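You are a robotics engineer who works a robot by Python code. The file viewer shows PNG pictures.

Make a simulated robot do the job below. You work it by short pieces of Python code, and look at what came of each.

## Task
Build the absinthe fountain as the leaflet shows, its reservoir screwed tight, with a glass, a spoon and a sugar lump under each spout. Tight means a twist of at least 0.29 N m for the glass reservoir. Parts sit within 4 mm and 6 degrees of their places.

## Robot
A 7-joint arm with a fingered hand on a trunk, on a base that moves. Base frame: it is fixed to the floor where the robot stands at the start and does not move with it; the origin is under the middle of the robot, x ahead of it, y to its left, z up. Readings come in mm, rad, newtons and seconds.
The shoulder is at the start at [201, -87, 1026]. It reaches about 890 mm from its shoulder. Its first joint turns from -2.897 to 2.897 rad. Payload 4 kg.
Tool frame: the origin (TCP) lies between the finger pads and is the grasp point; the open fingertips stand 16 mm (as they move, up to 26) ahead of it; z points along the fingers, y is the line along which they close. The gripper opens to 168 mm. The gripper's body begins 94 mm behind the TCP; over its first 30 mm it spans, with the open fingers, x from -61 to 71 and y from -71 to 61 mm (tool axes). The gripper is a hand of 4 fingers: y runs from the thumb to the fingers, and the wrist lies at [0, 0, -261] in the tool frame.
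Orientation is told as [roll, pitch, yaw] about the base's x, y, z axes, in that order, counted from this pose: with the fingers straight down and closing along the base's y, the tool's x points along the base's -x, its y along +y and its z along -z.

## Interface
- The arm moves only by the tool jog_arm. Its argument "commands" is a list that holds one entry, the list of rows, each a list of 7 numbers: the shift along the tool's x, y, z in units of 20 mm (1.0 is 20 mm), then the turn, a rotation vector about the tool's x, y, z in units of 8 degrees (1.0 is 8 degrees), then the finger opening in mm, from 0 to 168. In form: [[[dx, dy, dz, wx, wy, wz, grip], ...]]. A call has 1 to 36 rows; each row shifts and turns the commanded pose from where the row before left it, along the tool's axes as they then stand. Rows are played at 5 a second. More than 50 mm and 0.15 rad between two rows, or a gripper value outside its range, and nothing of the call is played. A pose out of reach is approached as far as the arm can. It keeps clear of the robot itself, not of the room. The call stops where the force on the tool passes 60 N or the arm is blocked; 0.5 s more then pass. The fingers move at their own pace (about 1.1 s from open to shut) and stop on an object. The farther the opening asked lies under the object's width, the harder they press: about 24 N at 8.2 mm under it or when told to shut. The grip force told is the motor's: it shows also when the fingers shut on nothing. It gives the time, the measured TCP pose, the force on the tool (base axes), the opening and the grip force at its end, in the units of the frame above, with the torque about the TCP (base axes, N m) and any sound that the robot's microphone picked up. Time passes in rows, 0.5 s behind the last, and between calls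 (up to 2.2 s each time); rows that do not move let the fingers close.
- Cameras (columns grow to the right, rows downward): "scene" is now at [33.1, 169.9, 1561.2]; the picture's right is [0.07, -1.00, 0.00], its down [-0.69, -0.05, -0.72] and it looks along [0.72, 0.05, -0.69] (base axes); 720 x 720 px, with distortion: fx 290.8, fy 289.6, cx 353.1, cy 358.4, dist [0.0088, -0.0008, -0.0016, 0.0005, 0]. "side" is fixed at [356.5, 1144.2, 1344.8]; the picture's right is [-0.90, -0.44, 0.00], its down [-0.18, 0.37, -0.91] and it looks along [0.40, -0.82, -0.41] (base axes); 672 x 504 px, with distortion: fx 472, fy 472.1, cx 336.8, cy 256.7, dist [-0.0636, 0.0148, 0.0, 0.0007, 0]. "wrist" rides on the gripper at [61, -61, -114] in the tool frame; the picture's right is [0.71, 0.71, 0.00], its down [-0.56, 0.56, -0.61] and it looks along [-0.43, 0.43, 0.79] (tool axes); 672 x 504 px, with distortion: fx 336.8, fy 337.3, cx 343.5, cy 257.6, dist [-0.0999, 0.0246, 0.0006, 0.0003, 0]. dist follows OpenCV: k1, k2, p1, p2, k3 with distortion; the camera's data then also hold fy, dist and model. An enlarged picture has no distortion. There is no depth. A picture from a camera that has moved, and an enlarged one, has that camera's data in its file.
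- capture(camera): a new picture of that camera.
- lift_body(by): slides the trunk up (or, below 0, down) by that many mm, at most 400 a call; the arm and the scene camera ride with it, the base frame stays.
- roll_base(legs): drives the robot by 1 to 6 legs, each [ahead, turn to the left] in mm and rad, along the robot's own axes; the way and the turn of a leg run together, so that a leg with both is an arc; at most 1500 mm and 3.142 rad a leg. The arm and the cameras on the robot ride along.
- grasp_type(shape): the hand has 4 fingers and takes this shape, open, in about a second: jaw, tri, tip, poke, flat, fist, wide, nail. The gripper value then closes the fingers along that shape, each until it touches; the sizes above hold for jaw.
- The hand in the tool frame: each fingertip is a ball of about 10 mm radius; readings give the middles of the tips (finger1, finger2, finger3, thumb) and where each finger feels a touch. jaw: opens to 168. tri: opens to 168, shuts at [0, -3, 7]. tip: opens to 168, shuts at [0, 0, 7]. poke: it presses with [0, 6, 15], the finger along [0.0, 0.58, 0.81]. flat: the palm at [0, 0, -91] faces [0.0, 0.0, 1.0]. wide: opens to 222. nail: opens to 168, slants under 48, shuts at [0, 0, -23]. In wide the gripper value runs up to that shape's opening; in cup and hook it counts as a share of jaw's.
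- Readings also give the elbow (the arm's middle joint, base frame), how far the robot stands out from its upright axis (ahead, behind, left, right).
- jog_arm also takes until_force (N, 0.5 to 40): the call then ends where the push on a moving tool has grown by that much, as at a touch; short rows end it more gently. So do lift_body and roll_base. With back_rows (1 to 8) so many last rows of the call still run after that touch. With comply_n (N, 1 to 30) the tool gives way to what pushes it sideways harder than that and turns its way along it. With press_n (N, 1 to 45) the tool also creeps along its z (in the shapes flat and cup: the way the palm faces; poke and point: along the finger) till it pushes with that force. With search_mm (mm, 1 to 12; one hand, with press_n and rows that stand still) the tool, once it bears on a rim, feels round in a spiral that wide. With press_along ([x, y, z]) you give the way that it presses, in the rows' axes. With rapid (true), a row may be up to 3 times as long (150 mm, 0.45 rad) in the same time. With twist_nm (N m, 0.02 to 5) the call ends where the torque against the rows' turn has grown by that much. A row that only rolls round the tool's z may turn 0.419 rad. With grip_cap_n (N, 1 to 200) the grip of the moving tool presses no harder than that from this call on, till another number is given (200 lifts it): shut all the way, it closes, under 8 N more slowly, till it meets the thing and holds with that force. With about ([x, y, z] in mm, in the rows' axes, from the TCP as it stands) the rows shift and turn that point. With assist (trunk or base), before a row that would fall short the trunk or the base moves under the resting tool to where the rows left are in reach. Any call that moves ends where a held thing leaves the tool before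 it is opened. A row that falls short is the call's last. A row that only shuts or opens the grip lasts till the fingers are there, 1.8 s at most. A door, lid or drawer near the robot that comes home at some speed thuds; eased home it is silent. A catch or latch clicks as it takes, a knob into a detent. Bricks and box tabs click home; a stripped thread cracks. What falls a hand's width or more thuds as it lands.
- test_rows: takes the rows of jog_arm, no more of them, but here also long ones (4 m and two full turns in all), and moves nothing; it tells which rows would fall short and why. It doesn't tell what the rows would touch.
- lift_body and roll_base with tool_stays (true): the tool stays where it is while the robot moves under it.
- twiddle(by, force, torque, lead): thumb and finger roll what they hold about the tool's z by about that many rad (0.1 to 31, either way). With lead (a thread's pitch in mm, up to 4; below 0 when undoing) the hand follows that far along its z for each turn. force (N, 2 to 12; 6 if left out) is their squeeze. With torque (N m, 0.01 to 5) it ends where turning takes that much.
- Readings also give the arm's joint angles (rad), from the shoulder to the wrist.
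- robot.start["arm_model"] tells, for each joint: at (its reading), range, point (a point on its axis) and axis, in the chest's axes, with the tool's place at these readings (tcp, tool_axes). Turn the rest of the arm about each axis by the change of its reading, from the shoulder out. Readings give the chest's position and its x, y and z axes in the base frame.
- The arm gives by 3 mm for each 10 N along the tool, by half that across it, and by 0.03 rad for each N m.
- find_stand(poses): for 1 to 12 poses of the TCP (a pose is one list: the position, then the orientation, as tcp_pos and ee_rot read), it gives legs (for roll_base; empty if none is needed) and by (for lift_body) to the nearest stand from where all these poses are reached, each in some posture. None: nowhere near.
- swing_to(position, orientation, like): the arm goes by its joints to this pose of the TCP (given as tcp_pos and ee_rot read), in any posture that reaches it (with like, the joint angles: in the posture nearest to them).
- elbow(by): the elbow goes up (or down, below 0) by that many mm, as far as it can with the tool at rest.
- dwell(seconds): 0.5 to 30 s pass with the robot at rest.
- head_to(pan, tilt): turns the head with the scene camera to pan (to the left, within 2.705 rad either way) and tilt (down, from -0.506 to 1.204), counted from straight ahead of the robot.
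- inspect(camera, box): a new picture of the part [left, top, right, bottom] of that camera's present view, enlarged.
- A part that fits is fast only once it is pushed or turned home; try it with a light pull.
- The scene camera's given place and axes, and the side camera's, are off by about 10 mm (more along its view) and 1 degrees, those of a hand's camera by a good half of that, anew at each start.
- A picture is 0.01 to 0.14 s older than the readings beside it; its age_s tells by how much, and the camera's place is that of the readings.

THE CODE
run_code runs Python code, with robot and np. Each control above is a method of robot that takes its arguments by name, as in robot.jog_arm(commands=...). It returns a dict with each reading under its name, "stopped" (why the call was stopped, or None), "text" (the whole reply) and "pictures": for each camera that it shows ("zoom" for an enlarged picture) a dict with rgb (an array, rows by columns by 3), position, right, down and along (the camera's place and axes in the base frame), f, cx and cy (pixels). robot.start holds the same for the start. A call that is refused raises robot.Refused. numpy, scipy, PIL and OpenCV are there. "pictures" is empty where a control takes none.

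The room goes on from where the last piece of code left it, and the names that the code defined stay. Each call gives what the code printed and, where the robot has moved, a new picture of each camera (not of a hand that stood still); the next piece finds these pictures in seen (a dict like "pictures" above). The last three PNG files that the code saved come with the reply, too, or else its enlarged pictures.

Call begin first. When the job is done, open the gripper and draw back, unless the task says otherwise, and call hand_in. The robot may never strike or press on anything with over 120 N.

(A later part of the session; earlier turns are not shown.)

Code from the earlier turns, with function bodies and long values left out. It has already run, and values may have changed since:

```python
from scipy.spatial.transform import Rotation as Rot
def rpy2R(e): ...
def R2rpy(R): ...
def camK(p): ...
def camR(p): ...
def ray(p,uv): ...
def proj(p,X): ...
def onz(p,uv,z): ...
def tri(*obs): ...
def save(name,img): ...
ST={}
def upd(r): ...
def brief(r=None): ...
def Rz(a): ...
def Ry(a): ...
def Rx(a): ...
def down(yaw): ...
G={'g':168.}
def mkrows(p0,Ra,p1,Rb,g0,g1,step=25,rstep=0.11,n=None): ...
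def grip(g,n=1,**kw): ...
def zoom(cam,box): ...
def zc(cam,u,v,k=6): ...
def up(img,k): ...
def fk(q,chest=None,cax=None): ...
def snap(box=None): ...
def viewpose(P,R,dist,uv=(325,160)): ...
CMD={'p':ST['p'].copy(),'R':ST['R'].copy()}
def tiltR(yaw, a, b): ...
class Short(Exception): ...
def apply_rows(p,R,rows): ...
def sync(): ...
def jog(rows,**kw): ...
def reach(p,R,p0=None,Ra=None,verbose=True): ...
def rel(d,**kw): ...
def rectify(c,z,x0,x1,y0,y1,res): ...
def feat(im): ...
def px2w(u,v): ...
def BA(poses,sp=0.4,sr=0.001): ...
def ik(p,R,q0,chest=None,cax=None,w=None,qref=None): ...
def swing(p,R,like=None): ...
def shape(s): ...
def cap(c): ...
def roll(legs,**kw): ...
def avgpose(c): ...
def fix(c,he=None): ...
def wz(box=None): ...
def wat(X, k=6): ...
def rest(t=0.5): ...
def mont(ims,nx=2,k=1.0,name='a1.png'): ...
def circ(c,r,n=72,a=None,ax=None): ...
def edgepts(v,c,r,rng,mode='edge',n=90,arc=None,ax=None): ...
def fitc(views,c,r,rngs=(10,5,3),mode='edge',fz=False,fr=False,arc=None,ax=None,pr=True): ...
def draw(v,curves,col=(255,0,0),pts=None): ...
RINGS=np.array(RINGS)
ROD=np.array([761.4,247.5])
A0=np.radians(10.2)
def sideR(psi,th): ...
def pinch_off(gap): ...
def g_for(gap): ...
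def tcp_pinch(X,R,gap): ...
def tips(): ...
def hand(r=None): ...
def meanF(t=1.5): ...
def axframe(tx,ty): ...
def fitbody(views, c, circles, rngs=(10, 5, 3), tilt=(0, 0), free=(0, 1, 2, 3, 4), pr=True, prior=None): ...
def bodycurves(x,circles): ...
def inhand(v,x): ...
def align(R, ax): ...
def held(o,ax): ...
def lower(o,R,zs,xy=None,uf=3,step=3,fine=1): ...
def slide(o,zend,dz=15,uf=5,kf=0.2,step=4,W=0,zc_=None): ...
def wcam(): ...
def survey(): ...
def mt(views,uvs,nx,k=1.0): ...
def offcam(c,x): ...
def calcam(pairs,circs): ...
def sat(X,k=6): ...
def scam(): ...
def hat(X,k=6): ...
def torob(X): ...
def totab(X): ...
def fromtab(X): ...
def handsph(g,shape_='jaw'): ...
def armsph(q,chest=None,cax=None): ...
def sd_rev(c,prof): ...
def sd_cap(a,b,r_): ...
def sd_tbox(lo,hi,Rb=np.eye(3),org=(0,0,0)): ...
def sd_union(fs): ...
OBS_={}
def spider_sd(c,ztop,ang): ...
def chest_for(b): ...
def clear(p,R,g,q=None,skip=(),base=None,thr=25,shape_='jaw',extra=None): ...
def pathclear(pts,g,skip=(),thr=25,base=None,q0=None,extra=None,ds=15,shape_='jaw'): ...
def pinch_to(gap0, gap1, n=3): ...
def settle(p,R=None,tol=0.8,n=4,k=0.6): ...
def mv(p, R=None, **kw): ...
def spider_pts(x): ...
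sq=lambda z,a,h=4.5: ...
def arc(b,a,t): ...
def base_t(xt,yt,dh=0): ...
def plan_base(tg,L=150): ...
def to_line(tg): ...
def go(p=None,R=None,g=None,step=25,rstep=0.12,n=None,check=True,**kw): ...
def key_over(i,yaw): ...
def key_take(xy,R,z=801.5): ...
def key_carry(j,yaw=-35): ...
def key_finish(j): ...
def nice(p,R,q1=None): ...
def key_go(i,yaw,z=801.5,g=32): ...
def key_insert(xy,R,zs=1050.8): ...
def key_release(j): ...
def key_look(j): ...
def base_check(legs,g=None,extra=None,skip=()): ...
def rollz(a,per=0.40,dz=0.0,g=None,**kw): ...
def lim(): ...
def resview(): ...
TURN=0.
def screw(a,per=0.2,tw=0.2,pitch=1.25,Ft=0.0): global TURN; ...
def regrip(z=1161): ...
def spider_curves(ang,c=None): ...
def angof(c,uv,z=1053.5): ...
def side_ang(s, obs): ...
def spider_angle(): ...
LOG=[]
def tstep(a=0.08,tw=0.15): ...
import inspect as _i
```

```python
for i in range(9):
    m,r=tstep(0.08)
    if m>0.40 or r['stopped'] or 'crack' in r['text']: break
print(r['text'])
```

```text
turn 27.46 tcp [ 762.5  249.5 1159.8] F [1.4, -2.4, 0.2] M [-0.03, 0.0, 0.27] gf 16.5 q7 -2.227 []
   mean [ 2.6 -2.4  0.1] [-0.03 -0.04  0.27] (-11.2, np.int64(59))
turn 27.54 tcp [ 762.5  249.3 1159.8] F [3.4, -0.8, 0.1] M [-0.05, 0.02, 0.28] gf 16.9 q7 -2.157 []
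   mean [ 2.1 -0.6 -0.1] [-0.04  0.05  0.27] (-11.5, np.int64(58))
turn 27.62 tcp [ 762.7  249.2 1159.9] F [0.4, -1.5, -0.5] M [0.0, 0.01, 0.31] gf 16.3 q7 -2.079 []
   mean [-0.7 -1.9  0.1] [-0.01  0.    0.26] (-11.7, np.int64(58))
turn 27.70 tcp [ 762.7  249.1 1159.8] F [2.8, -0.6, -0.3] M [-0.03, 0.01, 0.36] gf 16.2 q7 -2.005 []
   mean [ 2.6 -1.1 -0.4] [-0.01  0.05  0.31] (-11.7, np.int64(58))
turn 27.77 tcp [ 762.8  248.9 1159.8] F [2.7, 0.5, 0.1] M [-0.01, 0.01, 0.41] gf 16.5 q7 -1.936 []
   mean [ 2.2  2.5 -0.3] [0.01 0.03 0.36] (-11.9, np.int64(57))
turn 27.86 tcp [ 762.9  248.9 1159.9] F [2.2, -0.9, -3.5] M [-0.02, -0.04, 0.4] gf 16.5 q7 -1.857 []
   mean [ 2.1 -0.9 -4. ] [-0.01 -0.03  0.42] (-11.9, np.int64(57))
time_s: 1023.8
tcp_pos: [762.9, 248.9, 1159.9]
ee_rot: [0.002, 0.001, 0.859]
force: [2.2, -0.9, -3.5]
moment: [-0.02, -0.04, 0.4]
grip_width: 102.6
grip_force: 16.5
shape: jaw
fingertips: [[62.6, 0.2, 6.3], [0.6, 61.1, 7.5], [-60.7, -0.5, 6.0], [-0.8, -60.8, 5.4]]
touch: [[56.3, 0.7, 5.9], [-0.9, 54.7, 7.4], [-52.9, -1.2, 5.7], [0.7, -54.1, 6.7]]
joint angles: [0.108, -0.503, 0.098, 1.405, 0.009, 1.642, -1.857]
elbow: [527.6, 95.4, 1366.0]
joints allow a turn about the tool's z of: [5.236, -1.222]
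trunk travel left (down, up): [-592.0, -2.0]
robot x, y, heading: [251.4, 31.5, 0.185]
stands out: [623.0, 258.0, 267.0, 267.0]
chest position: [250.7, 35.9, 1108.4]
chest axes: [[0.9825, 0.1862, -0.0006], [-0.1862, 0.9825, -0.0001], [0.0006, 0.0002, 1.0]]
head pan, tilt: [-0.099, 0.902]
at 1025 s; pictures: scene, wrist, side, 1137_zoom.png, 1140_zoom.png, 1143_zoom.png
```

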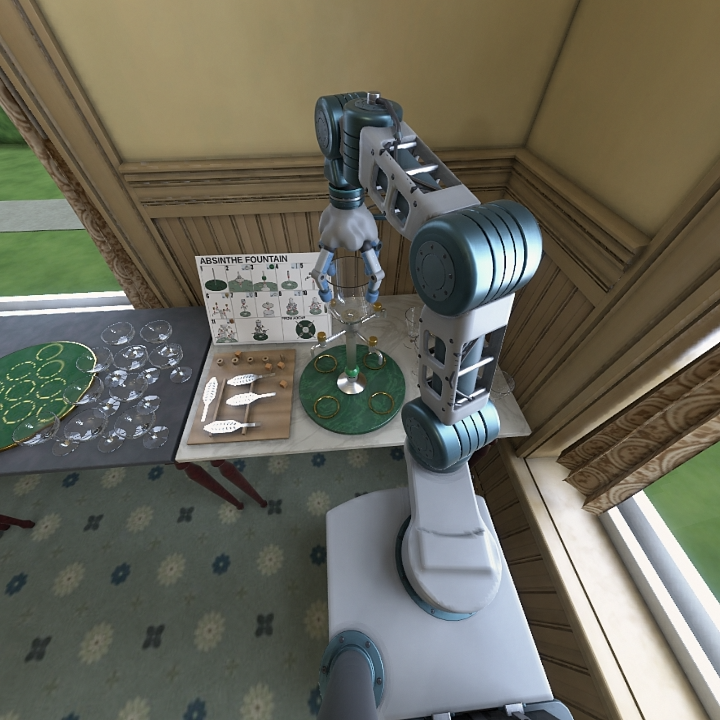

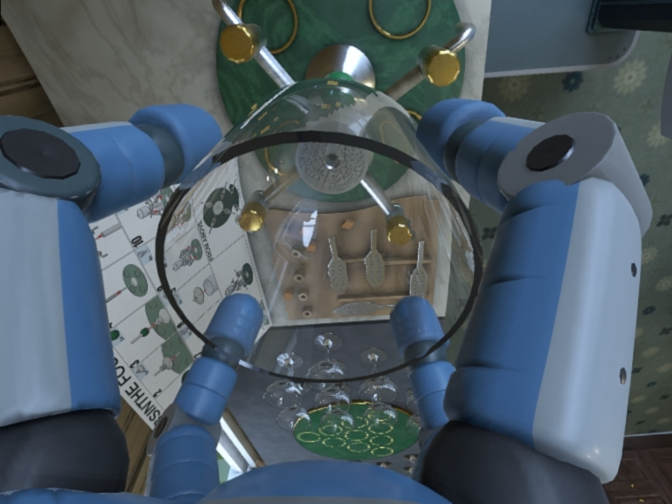

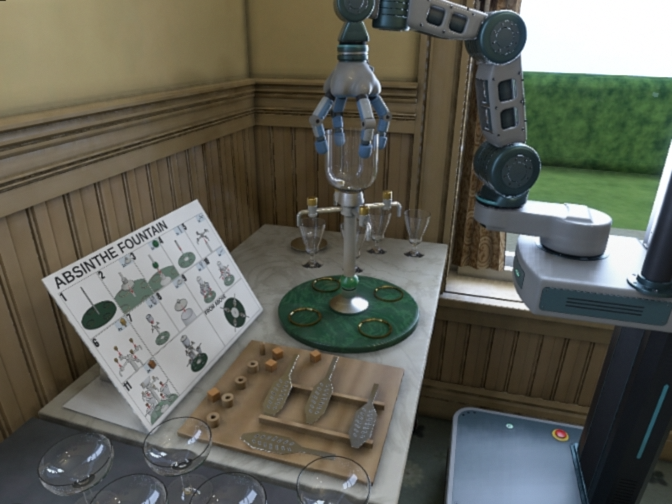

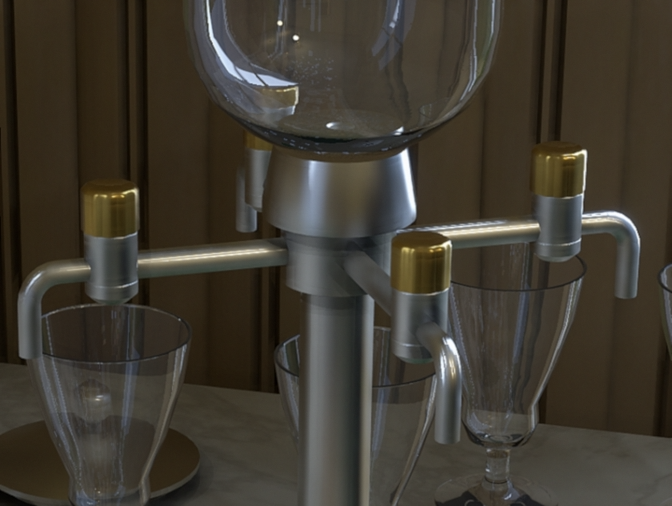

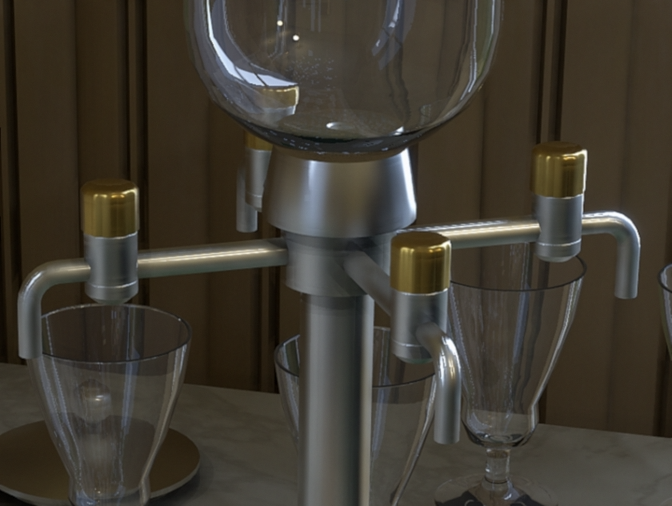

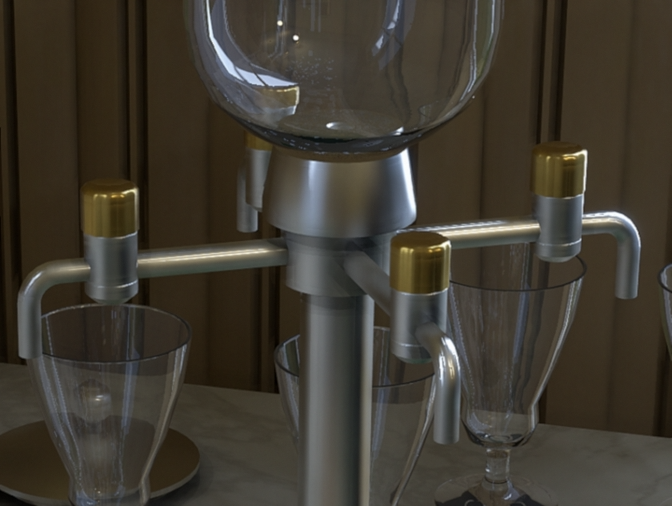

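```python
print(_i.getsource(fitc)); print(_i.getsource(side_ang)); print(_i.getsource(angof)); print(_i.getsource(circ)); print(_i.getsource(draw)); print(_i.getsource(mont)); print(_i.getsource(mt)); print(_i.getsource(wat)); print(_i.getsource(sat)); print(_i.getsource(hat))
print(RINGS)
vs=[sat([*ROD,780],4), hat([*ROD,780],5)]
ims=[]
for v in vs:
    ims.append(draw(v,[circ([*c,780],35.25) for c in (RINGS.values() if isinstance(RINGS,dict) else RINGS)]))
mont(ims,2,1,'m.png')
```

```text
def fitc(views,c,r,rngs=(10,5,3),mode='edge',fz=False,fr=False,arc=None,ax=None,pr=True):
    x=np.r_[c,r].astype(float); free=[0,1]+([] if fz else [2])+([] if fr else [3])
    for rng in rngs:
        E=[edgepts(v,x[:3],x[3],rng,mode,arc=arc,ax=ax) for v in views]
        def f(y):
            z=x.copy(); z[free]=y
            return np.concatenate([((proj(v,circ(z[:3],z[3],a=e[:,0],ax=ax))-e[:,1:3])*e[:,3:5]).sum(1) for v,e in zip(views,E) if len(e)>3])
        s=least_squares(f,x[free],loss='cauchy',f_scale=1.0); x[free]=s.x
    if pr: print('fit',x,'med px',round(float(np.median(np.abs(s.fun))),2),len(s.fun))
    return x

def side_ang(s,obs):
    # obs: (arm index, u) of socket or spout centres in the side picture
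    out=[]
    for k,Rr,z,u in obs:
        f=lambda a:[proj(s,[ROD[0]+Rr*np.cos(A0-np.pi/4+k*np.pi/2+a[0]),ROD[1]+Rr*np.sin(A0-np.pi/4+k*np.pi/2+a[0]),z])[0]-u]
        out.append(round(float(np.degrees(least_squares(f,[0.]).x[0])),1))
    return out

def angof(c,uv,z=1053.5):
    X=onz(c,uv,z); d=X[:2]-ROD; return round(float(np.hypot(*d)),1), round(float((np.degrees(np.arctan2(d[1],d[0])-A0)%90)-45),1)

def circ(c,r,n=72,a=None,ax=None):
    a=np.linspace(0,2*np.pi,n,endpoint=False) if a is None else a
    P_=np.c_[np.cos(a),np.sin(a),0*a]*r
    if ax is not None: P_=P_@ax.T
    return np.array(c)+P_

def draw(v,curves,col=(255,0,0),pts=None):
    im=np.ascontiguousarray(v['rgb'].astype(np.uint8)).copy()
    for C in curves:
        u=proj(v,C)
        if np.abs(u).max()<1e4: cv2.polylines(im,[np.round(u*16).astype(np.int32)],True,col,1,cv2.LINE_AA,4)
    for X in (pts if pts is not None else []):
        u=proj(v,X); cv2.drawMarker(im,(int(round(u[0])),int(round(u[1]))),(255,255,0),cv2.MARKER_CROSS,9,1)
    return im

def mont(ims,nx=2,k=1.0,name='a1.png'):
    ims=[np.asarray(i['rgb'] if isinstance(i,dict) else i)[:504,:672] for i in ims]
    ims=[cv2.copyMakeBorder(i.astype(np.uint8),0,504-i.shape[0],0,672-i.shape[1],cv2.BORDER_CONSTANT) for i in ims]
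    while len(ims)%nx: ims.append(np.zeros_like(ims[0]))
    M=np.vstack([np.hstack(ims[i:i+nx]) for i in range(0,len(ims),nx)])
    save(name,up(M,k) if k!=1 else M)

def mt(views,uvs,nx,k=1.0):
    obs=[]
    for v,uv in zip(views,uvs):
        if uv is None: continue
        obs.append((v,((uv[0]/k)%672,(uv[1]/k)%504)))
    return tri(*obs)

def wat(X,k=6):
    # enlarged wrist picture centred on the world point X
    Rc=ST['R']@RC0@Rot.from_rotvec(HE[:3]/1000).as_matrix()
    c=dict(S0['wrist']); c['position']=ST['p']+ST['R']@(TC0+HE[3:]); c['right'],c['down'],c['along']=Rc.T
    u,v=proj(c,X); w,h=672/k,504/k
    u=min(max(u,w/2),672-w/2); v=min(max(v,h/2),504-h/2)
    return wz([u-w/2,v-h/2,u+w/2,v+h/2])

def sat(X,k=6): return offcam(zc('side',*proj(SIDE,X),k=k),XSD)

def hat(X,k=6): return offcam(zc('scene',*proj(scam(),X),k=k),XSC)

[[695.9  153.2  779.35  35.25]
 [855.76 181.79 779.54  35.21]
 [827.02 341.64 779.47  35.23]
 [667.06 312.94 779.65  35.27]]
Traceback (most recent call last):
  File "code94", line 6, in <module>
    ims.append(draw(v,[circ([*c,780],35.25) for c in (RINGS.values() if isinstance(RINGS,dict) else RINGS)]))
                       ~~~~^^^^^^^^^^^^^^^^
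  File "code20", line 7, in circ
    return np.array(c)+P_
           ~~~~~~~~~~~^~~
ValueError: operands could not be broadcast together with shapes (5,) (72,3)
at 1025 s; pictures: 1145_zoom.png, 1147_zoom.png
```

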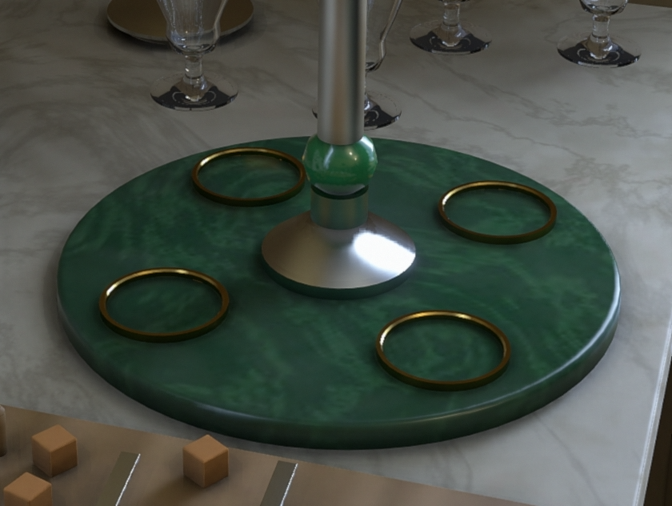

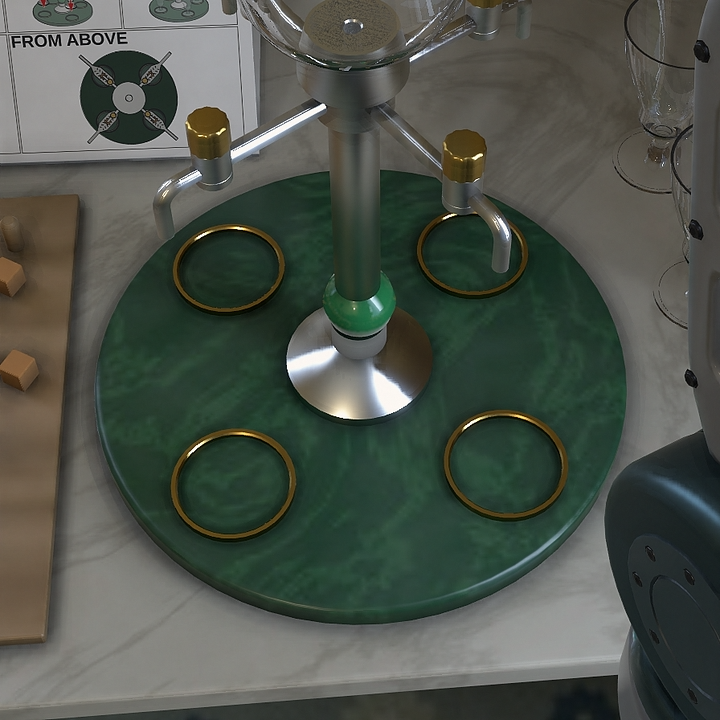

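```python
ims=[draw(v,[circ(c[:3],c[3]) for c in RINGS]) for v in vs]
for c in RINGS:
    x=fitc(vs[:1],c[:3],c[3],(8,5,3),'gold',fz=True,fr=True)
    d=x[:2]-ROD; print(np.round(x[:2]-c[:2],1), round((np.degrees(np.arctan2(d[1],d[0])-A0)%90)-45,2))
mont([ims[0],ims[1][100:604,24:]],2,1,'m.png')
```

```text
fit [695.92 152.45 779.35  35.25] med px 0.24 90
[ 0.  -0.7] 0.24
fit [855.76 181.87 779.54  35.21] med px 0.26 90
[0.  0.1] -0.02
fit [827.46 341.08 779.47  35.23] med px 0.25 90
[ 0.4 -0.6] -0.42
fit [667.24 312.17 779.65  35.27] med px 0.25 90
[ 0.2 -0.8] 0.32
at 1025 s; pictures: m.png
```

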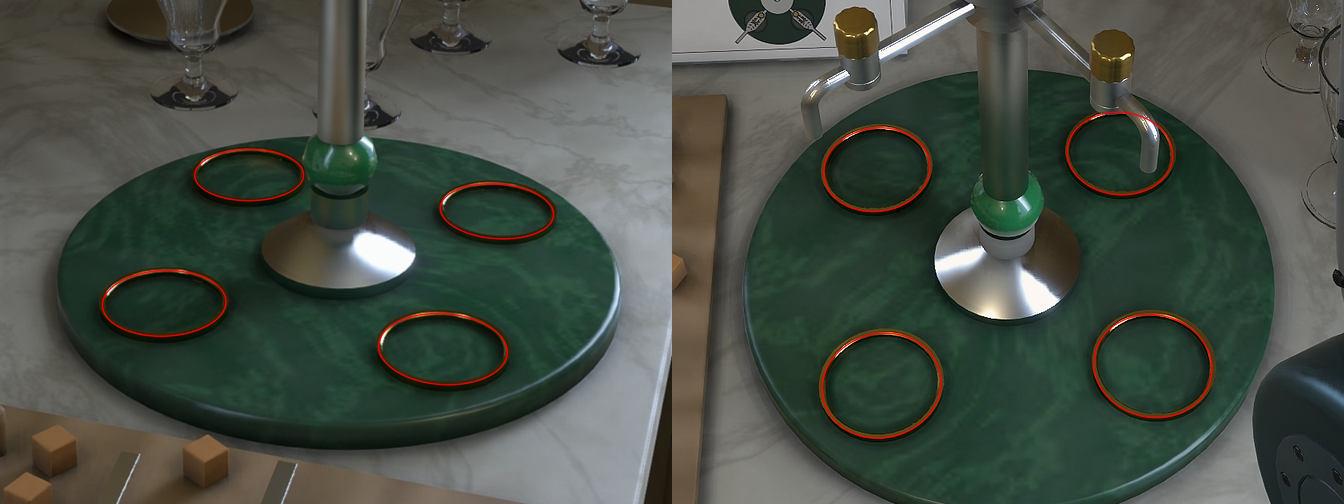

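```python
def screw(a,per=0.2,tw=0.2,pitch=1.25,Ft=0.0):
    global TURN
    F=np.array(ST['force'])
    dz=a/(2*np.pi)*pitch+np.clip((Ft-F[2])*0.1,-0.4,0.4)
    lat=np.clip(0.1*F[:2],-0.4,0.4)
    n=int(np.ceil(abs(a)/per-1e-6)); y0=ST['ee_rot'][2]
    rows=mkrows(CMD['p'],CMD['R'],CMD['p']+[lat[0],lat[1],-dz],CMD['R']@Rz(a),G['g'],G['g'],n=n)
    r=jog(rows,**({'twist_nm':tw} if tw else {})); TURN+=(y0-ST['ee_rot'][2]+1.0)%(2*np.pi)-1.0
    print('turn %.3f'%TURN,'F',ST['force'],'M',ST['moment'],'gf',ST['grip_force'],[l for l in r['text'].split('\n') if 'sound' in l or 'heard' in l],end=' ')
    return r
for i in range(5):
    m,r=tstep(-0.04,tw=None)
    if LOG[-1][2]>-2.5: break
```

```text
turn 27.831 F [1.4, -0.1, -3.2] M [0.01, -0.01, -0.08] gf 16.5 []    mean [ 2.3 -0.3 -2.4] [ 0.02 -0.02 -0.05] (-11.3, np.int64(58))
turn 27.796 F [-1.1, -0.4, 0.5] M [-0.02, -0.02, -0.34] gf 16.3 []    mean [-1.2 -0.2  0.1] [-0.11 -0.02 -0.3 ] (-10.7, np.int64(59))
turn 27.756 F [1.4, 2.6, 0.6] M [-0.02, -0.02, -0.32] gf 16.6 []    mean [0.7 3.  0.8] [-0.02 -0.07 -0.3 ] (-10.4, np.int64(59))
turn 27.715 F [1.5, 2.7, -2.1] M [0.02, 0.02, -0.32] gf 16.6 []    mean [ 1.2  3.8 -2.3] [ 0.04  0.03 -0.3 ] (-10.1, np.int64(58))
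turn 27.678 F [-0.5, 1.2, 0.3] M [-0.04, 0.0, -0.31] gf 17.1 []    mean [-1.   0.4  0.3] [-0.04 -0.04 -0.26] (-9.8, np.int64(60))
at 1036 s; pictures: scene, wrist, side, 1156_zoom.png, 1159_zoom.png, 1162_zoom.png
```

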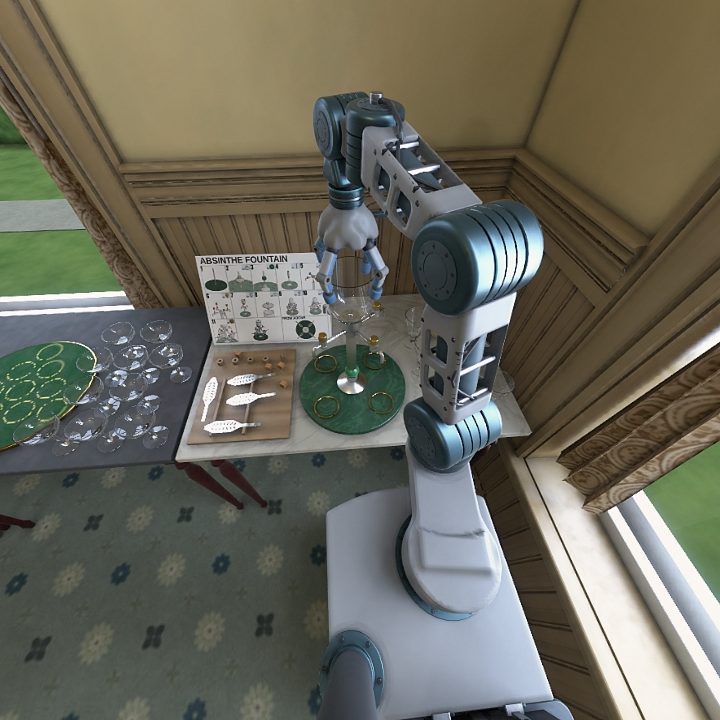

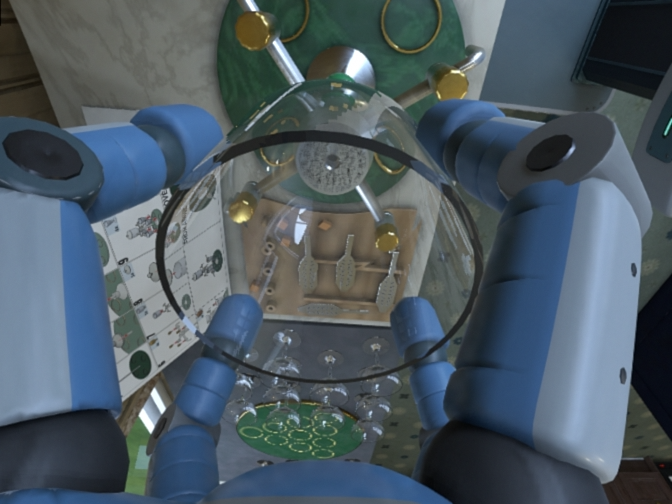

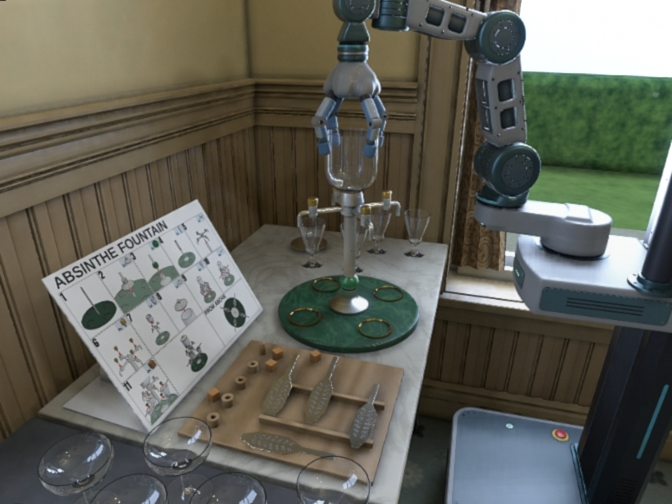

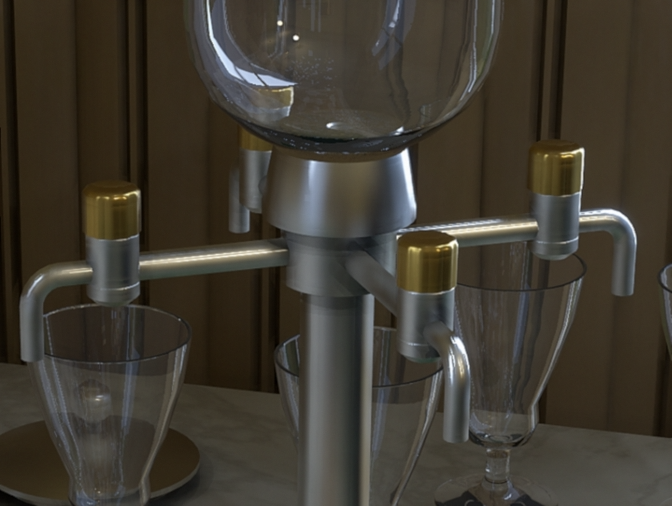

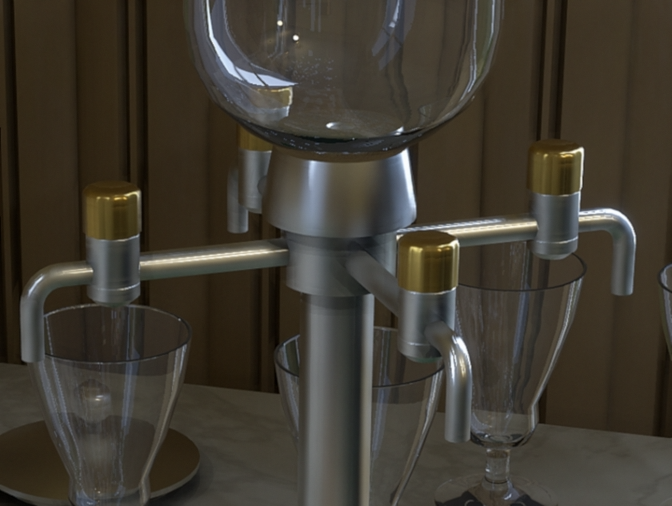

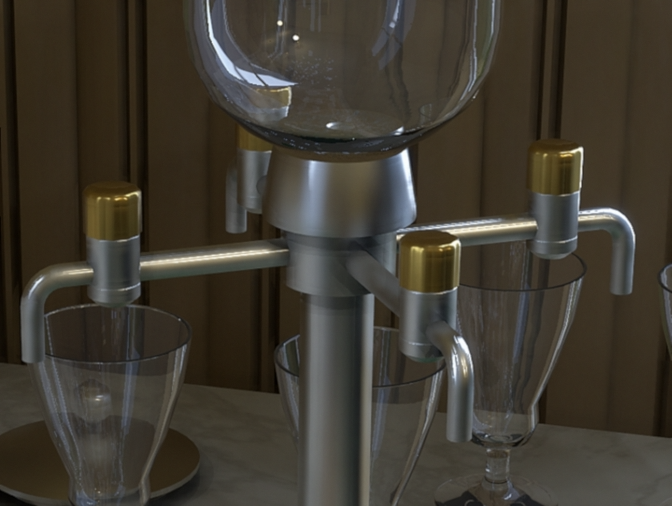

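```python
for i in range(7):
    m,r=tstep(0.05,tw=None)
    if m>0.41 or r['stopped'] or 'crack' in r['text'] or TURN>27.95: break
```

```text
turn 27.711 F [-1.6, -0.5, -3.1] M [-0.03, -0.08, 0.22] gf 17.0 []    mean [-0.9 -0.6 -4.2] [-0.05 -0.08  0.25] (-10.8, np.int64(58))
turn 27.751 F [-2.9, -2.2, -0.3] M [-0.14, -0.02, 0.36] gf 16.2 []    mean [-3.5 -3.4  1.2] [-0.14 -0.01  0.35] (-11.4, np.int64(59))
turn 27.800 F [-0.4, -0.4, 0.3] M [0.01, -0.04, 0.36] gf 16.3 []    mean [-1.2 -0.7 -0.4] [ 0.03 -0.01  0.36] (-11.5, np.int64(58))
turn 27.847 F [2.5, -2.0, -0.4] M [0.0, -0.01, 0.4] gf 16.9 []    mean [ 2.7 -3.3  0.4] [-0.04 -0.03  0.42] (-11.7, np.int64(58))
at 1045 s; pictures: scene, wrist, side, 1169_zoom.png, 1172_zoom.png, 1175_zoom.png
```

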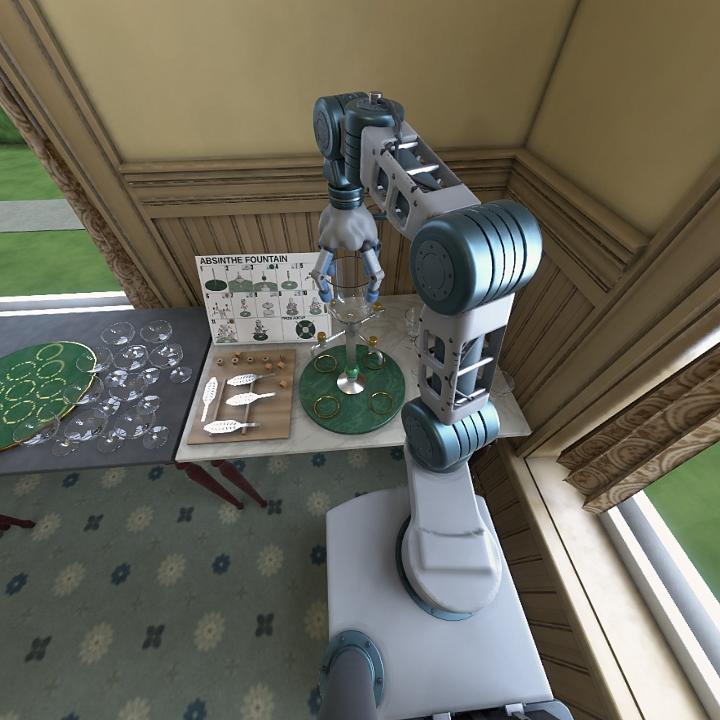

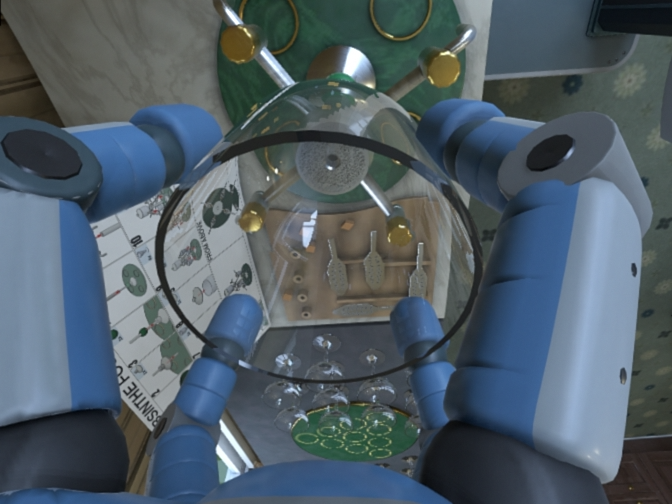

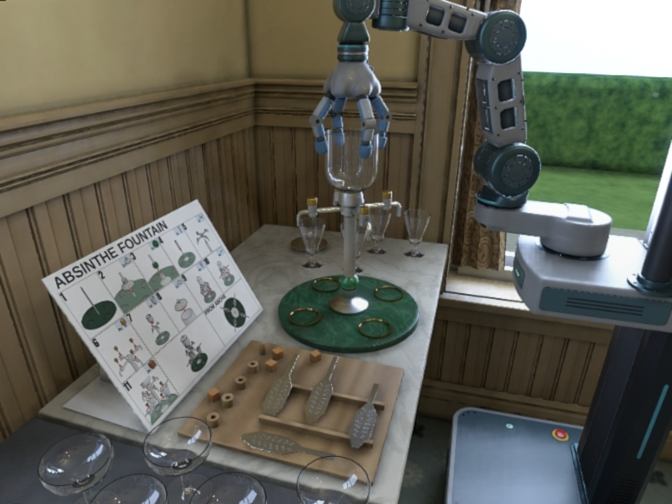

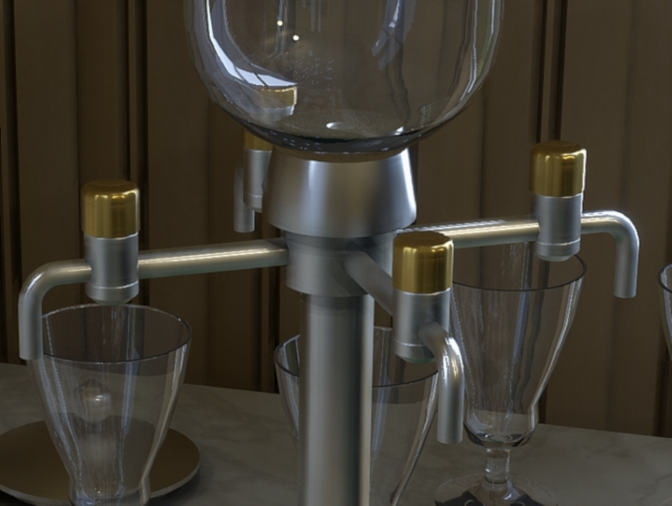

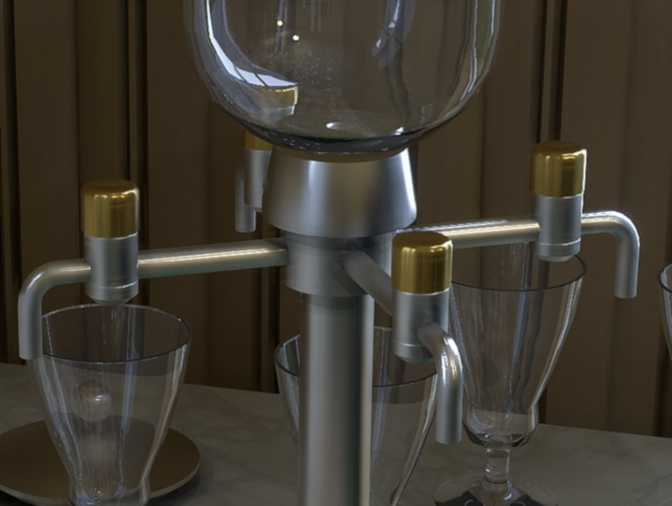

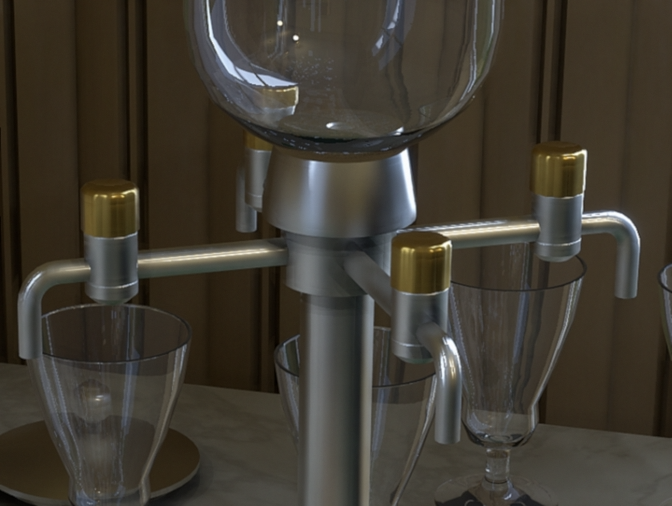

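```python
grip(130,3); print(meanF(1), spider_angle())
REF={}
REF['p']=ST['p'].copy(); REF['R']=ST['R'].copy(); REF['w']=wat([*ROD,1064],6); REF['h']=hat([*ROD,1064],6); REF['s']=sat([*ROD,1100],6)
rel([0,0,75],step=15); brief()
OBS_['res']=sd_rev([*ROD,1035],[(28,0),(25,28),(50,45),(56,60),(56,150)])
print(OBS_.keys())
mont([REF['w'],REF['h']['rgb'][100:604,24:]],2,1,'m.png')
```

```text
(array([ 0.6,  0.1, -0.5]), array([-0.02, -0.01,  0.  ])) (-11.3, np.int64(58))
  err [-0.54  1.51 -7.93] [0.004, 0.001, -0.013]
t 1049.2 tcp [ 760.6  247.6 1236.3] rot [-0.004, 0.003, 0.852] F [ 0.2 -0.8  1.4] M [-0.01, 0.01, 0.0] w 130.6 gf 0.0 q [0.04, -0.4, 0.19, 1.01, -0.01, 1.94, -1.87] 
dict_keys(['table', 'plate', 'wallB', 'wallR', 'rod', 'leaflet', 'tray', 'coupes', 'g1', 'g2', 'g3', 'g4', 'lid', 'spider', 'lump0', 'lump1', 'lump2', 'lump3', 'peg', 'kk0', 'kk1', 'kk3', 'kk2', 'res'])
at 1049 s; pictures: scene, wrist, side, m.png
```

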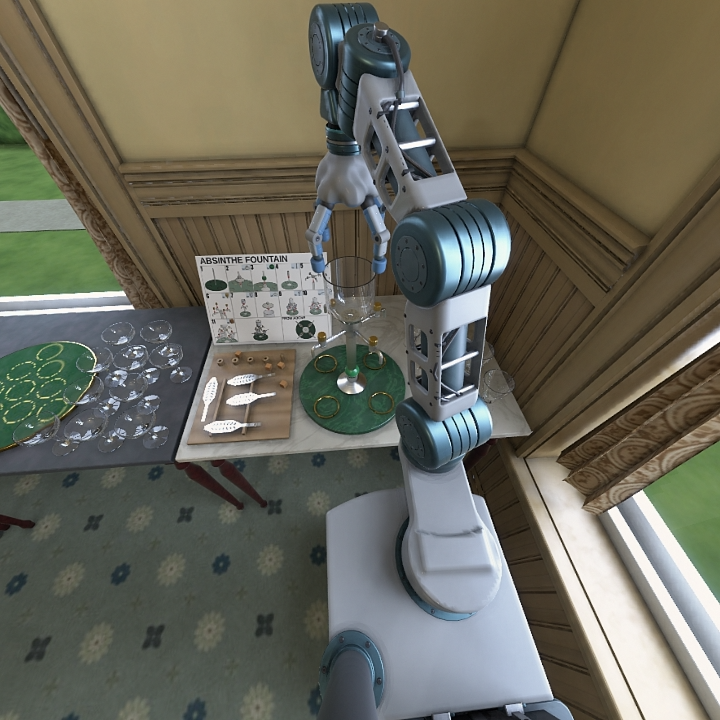

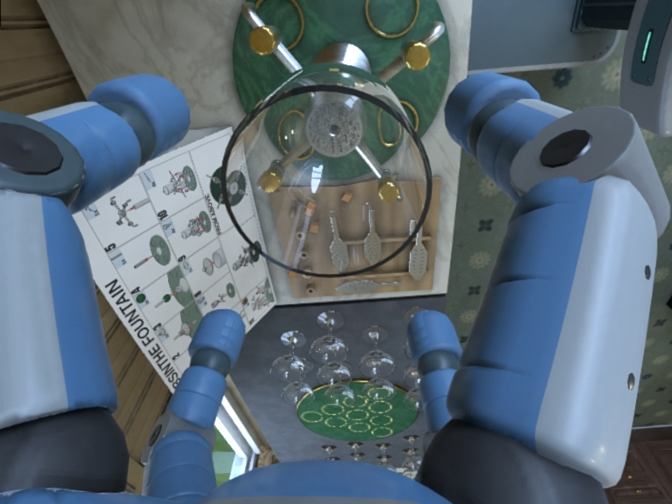

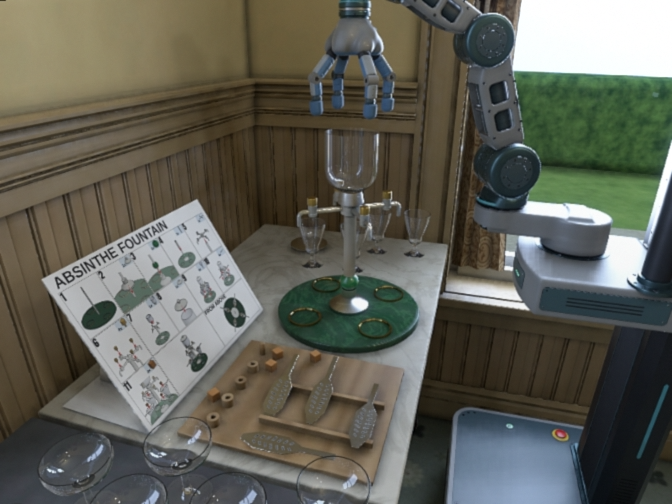

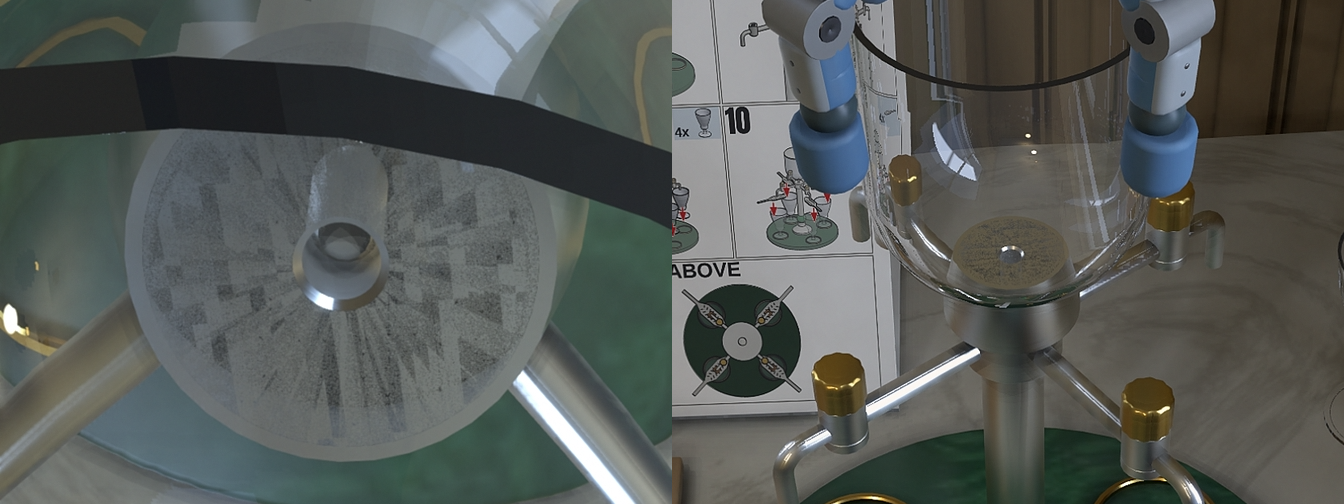

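```python
sync()
def pol(R_,a,z): return np.array([ROD[0]+R_*np.cos(A0+np.radians(a)),ROD[1]+R_*np.sin(A0+np.radians(a)),z])
def set_spider(d):
    OBS_['spider']=spider_sd(ROD,1036,A0-np.pi/4+np.radians(d))
    for k in range(4): OBS_['kk%d'%k]=sd_rev(pol(85,-45+90*k+d,1037),[(11,0),(11,17)])
set_spider(-10.6)
for nm,a0,psis in [('BR',-55.6,(60,75,90)),('FR',-145.6,(0,20,35))]:
    for psi in psis:
        for th in (50,65):
            R=sideR(A0+np.radians(psi),np.radians(th))
            X=pol(113,a0-16,1012); p=X-R[:,2]*7
            q,e=nice(p,R)
            print(nm,psi,th,round(e,1),np.round(q,2),clear(p,R,0,q,thr=40))
```

```text
BR 60 50 0.0 [ 1.   -0.72  0.31  2.06 -0.89  0.31 -1.61] [(9.0, 'spider', 't2'), (18.3, 'kk0', 'f1')]
BR 60 65 0.0 [ 1.18 -0.82  0.55  2.03 -1.11  0.09 -1.78] [(10.3, 'spider', 't2'), (20.0, 'kk0', 't1')]
BR 75 50 0.1 [ 0.86 -0.48  0.47  1.86 -1.11  0.55 -1.71] [(8.4, 'spider', 't2'), (19.9, 'kk0', 'f2')]
BR 75 65 0.1 [ 0.93 -0.46  0.68  1.83 -1.31  0.4  -1.82] [(9.4, 'spider', 't2'), (20.8, 'kk0', 't2')]
BR 90 50 0.1 [ 0.69 -0.27  0.66  1.55 -1.37  0.77 -1.67] [(7.0, 'spider', 'f2'), (17.0, 'kk0', 'f2')]
BR 90 65 18.4 [ 0.86 -0.42  0.83  1.54 -1.47  0.59 -1.73] [(9.1, 'spider', 't2'), (19.4, 'kk0', 't2')]
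FR 0 50 0.0 [-1.74  2.28 -0.13  2.55 -0.4  -0.08 -1.17] [(7.0, 'spider', 'f2'), (17.0, 'kk3', 'f2')]
FR 0 65 17.5 [-2.08  2.36  0.1   2.57 -0.24 -0.62 -1.05] [(9.1, 'spider', 't2'), (19.4, 'kk3', 't2')]
FR 20 50 0.1 [ 1.27 -2.36 -0.11  2.56  0.55 -0.02 -0.24] [(4.3, 'spider', 'f2'), (13.2, 'kk3', 'f2')]
FR 20 65 32.7 [ 1.59 -2.36  0.09  2.57  0.37 -0.56 -0.39] [(6.3, 'spider', 'f2'), (16.9, 'kk3', 'f2')]
FR 35 50 0.0 [ 1.37 -2.   -0.16  2.57  0.02 -0.14 -0.76] [(3.5, 'spider', 'f2'), (9.6, 'kk3', 'f2')]
FR 35 65 0.0 [ 1.72 -2.13  0.11  2.57 -0.22 -0.65 -1.  ] [(4.0, 'spider', 'f2'), (13.9, 'kk3', 'f2')]
at 1049 s; pictures: none, as the robot has not moved
```

```python
Rp=sideR(A0+np.radians(75),np.radians(50))
def ppos(a,R_=106,z=1022): return pol(R_,a,z)-Rp[:,2]*7
pa=pol(230,-90,1236); pb=ppos(-76)-Rp[:,2]*70; pc=ppos(-76)
print(clear(pc,Rp,0,None,thr=40))
q=pathclear([(CMD['p'],CMD['R']),(pa,CMD['R'])],130,thr=45)
q=pathclear([(pa,CMD['R']),(pb,Rp),(pc,Rp)],0,q0=q,thr=45)
print(ST['ee_rot'], R2rpy(Rp), Rot.from_matrix(CMD['R'].T@Rp).magnitude())
```

```text
[(10.8, 'spider', 't2'), (13.8, 'kk0', 't2')]
clear [(32.9, 'res', 't1')] ikerr 0.0 qend [ 0.44 -0.3   0.17  1.04 -0.01  1.94 -2.36]
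clear [(10.8, 'spider', 't2'), (13.8, 'kk0', 't2')] ikerr 119.9 qend [ 1.47 -1.77  1.16  0.03  1.42  2.01 -3.  ]
[-0.004, 0.003, 0.852] [ 0.7  -0.57  0.49] 0.8895273034564872
at 1049 s; pictures: none, as the robot has not moved
```

```python
def jclear(q0,q1,g,thr=60,skip=(),extra=None,n=25,base=None):
    best={}; cb=chest_for(base) if base is not None else (None,None)
    for s in np.linspace(0,1,n):
        q=np.array(q0)+(np.array(q1)-np.array(q0))*s; p,R,_,_=fk(q,*cb)
        for d,k,nm in clear(p,R,g,q,skip,base,thr,extra=extra):
            if k not in best or d<best[k][0]: best[k]=(d,k,nm,round(s,2))
    print('jclear',sorted(best.values())); return min([b[0] for b in best.values()]+[thr])
pa=pol(260,-85,1236); pb=ppos(-78)-Rp[:,2]*110
go(pa,CMD['R']@Rz(0.6),step=25); grip(0,1); brief()
qb,e=nice(pb,Rp); print(qb,e); m=jclear(ST['joint angles'],qb,0)
if m>45:
    swing(pb,Rp,qb); brief(); pathclear([(pb,Rp),(ppos(-76),Rp),(ppos(-56),Rp)],0,skip=('spider','kk0'),thr=45)
```

```text
t 1056.6 tcp [ 829.4   -1.4 1234.7] rot [0.0, -0.001, 0.245] F [-0.7  0.2  0.6] M [0.0, 0.0, -0.02] w 0.2 gf 6.0 q [0.38, -0.14, 0.29, 0.87, -0.0, 1.98, -1.86] 
[ 1.08 -0.53  0.45  1.57 -1.45  0.73 -1.38] 0.09841880617416907
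jclear [(19.1, 'wallR', 'j5', np.float64(1.0))]
at 1057 s; pictures: scene, wrist, side
```

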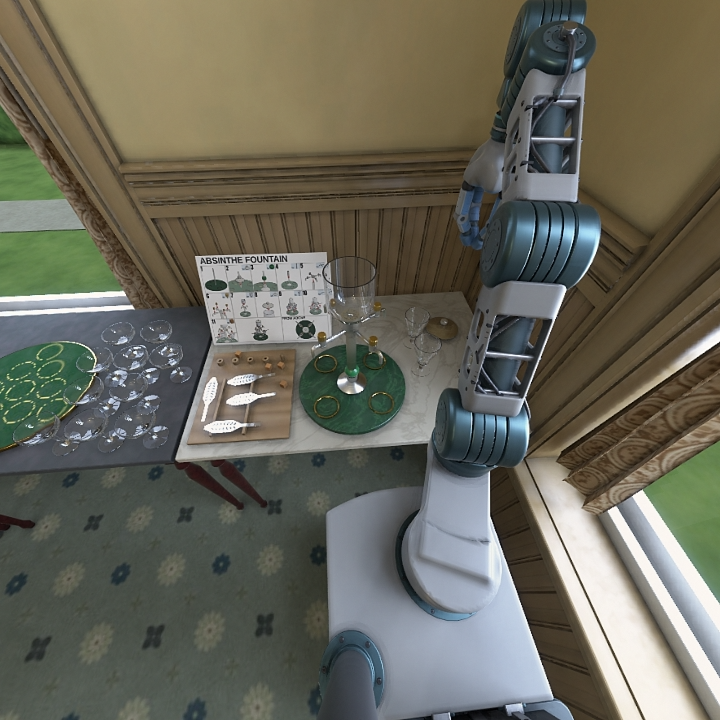

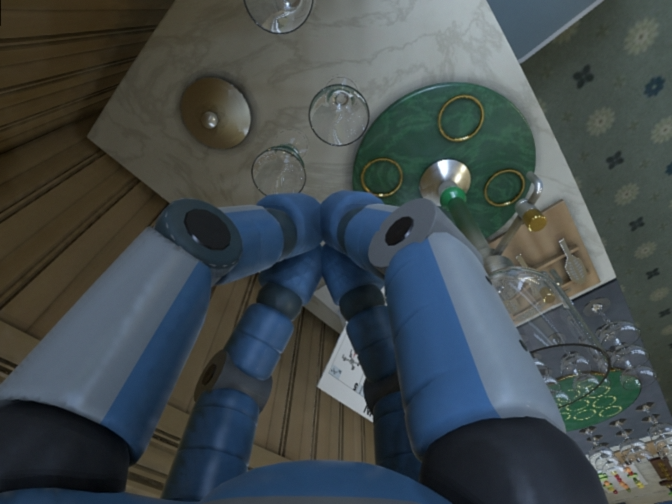

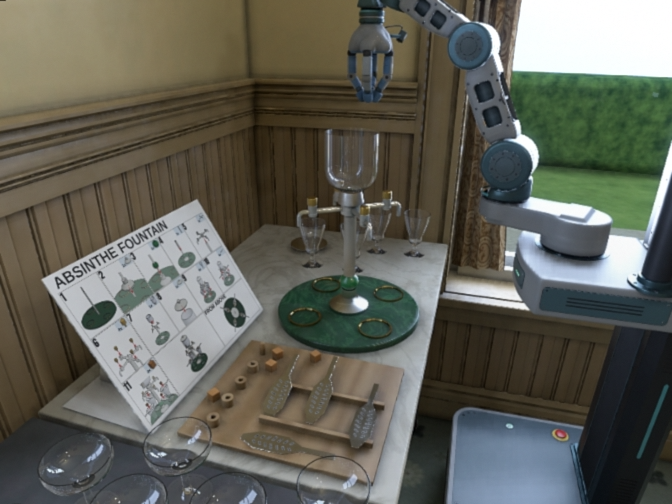

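```python
Rp=sideR(A0+np.radians(58),np.radians(45))
pb=ppos(-82,R_=160,z=1075)
qb,e=nice(pb,Rp); print(qb,e); m=jclear(ST['joint angles'],qb,0,thr=90)
if m>45:
    swing(pb,Rp,qb); brief(); pathclear([(pb,Rp),(ppos(-76),Rp)],0,thr=60);  pathclear([(ppos(-76),Rp),(ppos(-56),Rp)],0,skip=('spider','kk0'),thr=60)
```

```text
[ 1.13 -0.78  0.21  1.87 -0.97  0.58 -1.39] 0.04969405714500845
jclear [(68.1, 'kk0', 't1', np.float64(1.0)), (76.5, 'spider', 't1', np.float64(1.0)), (83.3, 'res', 'k1', np.float64(1.0))]
t 1059.7 tcp [ 809.2   90.7 1083.9] rot [0.619, -0.526, 0.231] F [-0.1  0.  -0.3] M [0.01, 0.0, 0.02] w 0.2 gf 23.9 q [1.1, -0.74, 0.19, 1.88, -0.98, 0.58, -1.38] 
clear [(12.3, 'spider', 't2'), (15.4, 'kk0', 't2'), (33.7, 'res', 'k1')] ikerr 0.0 qend [ 1.04 -0.85  0.22  2.06 -0.78  0.38 -1.49]
clear [(24.9, 'res', 'k1')] ikerr 0.0 qend [ 0.97 -0.82  0.3   1.94 -0.77  0.38 -1.44]
at 1060 s; pictures: scene, wrist, side
```

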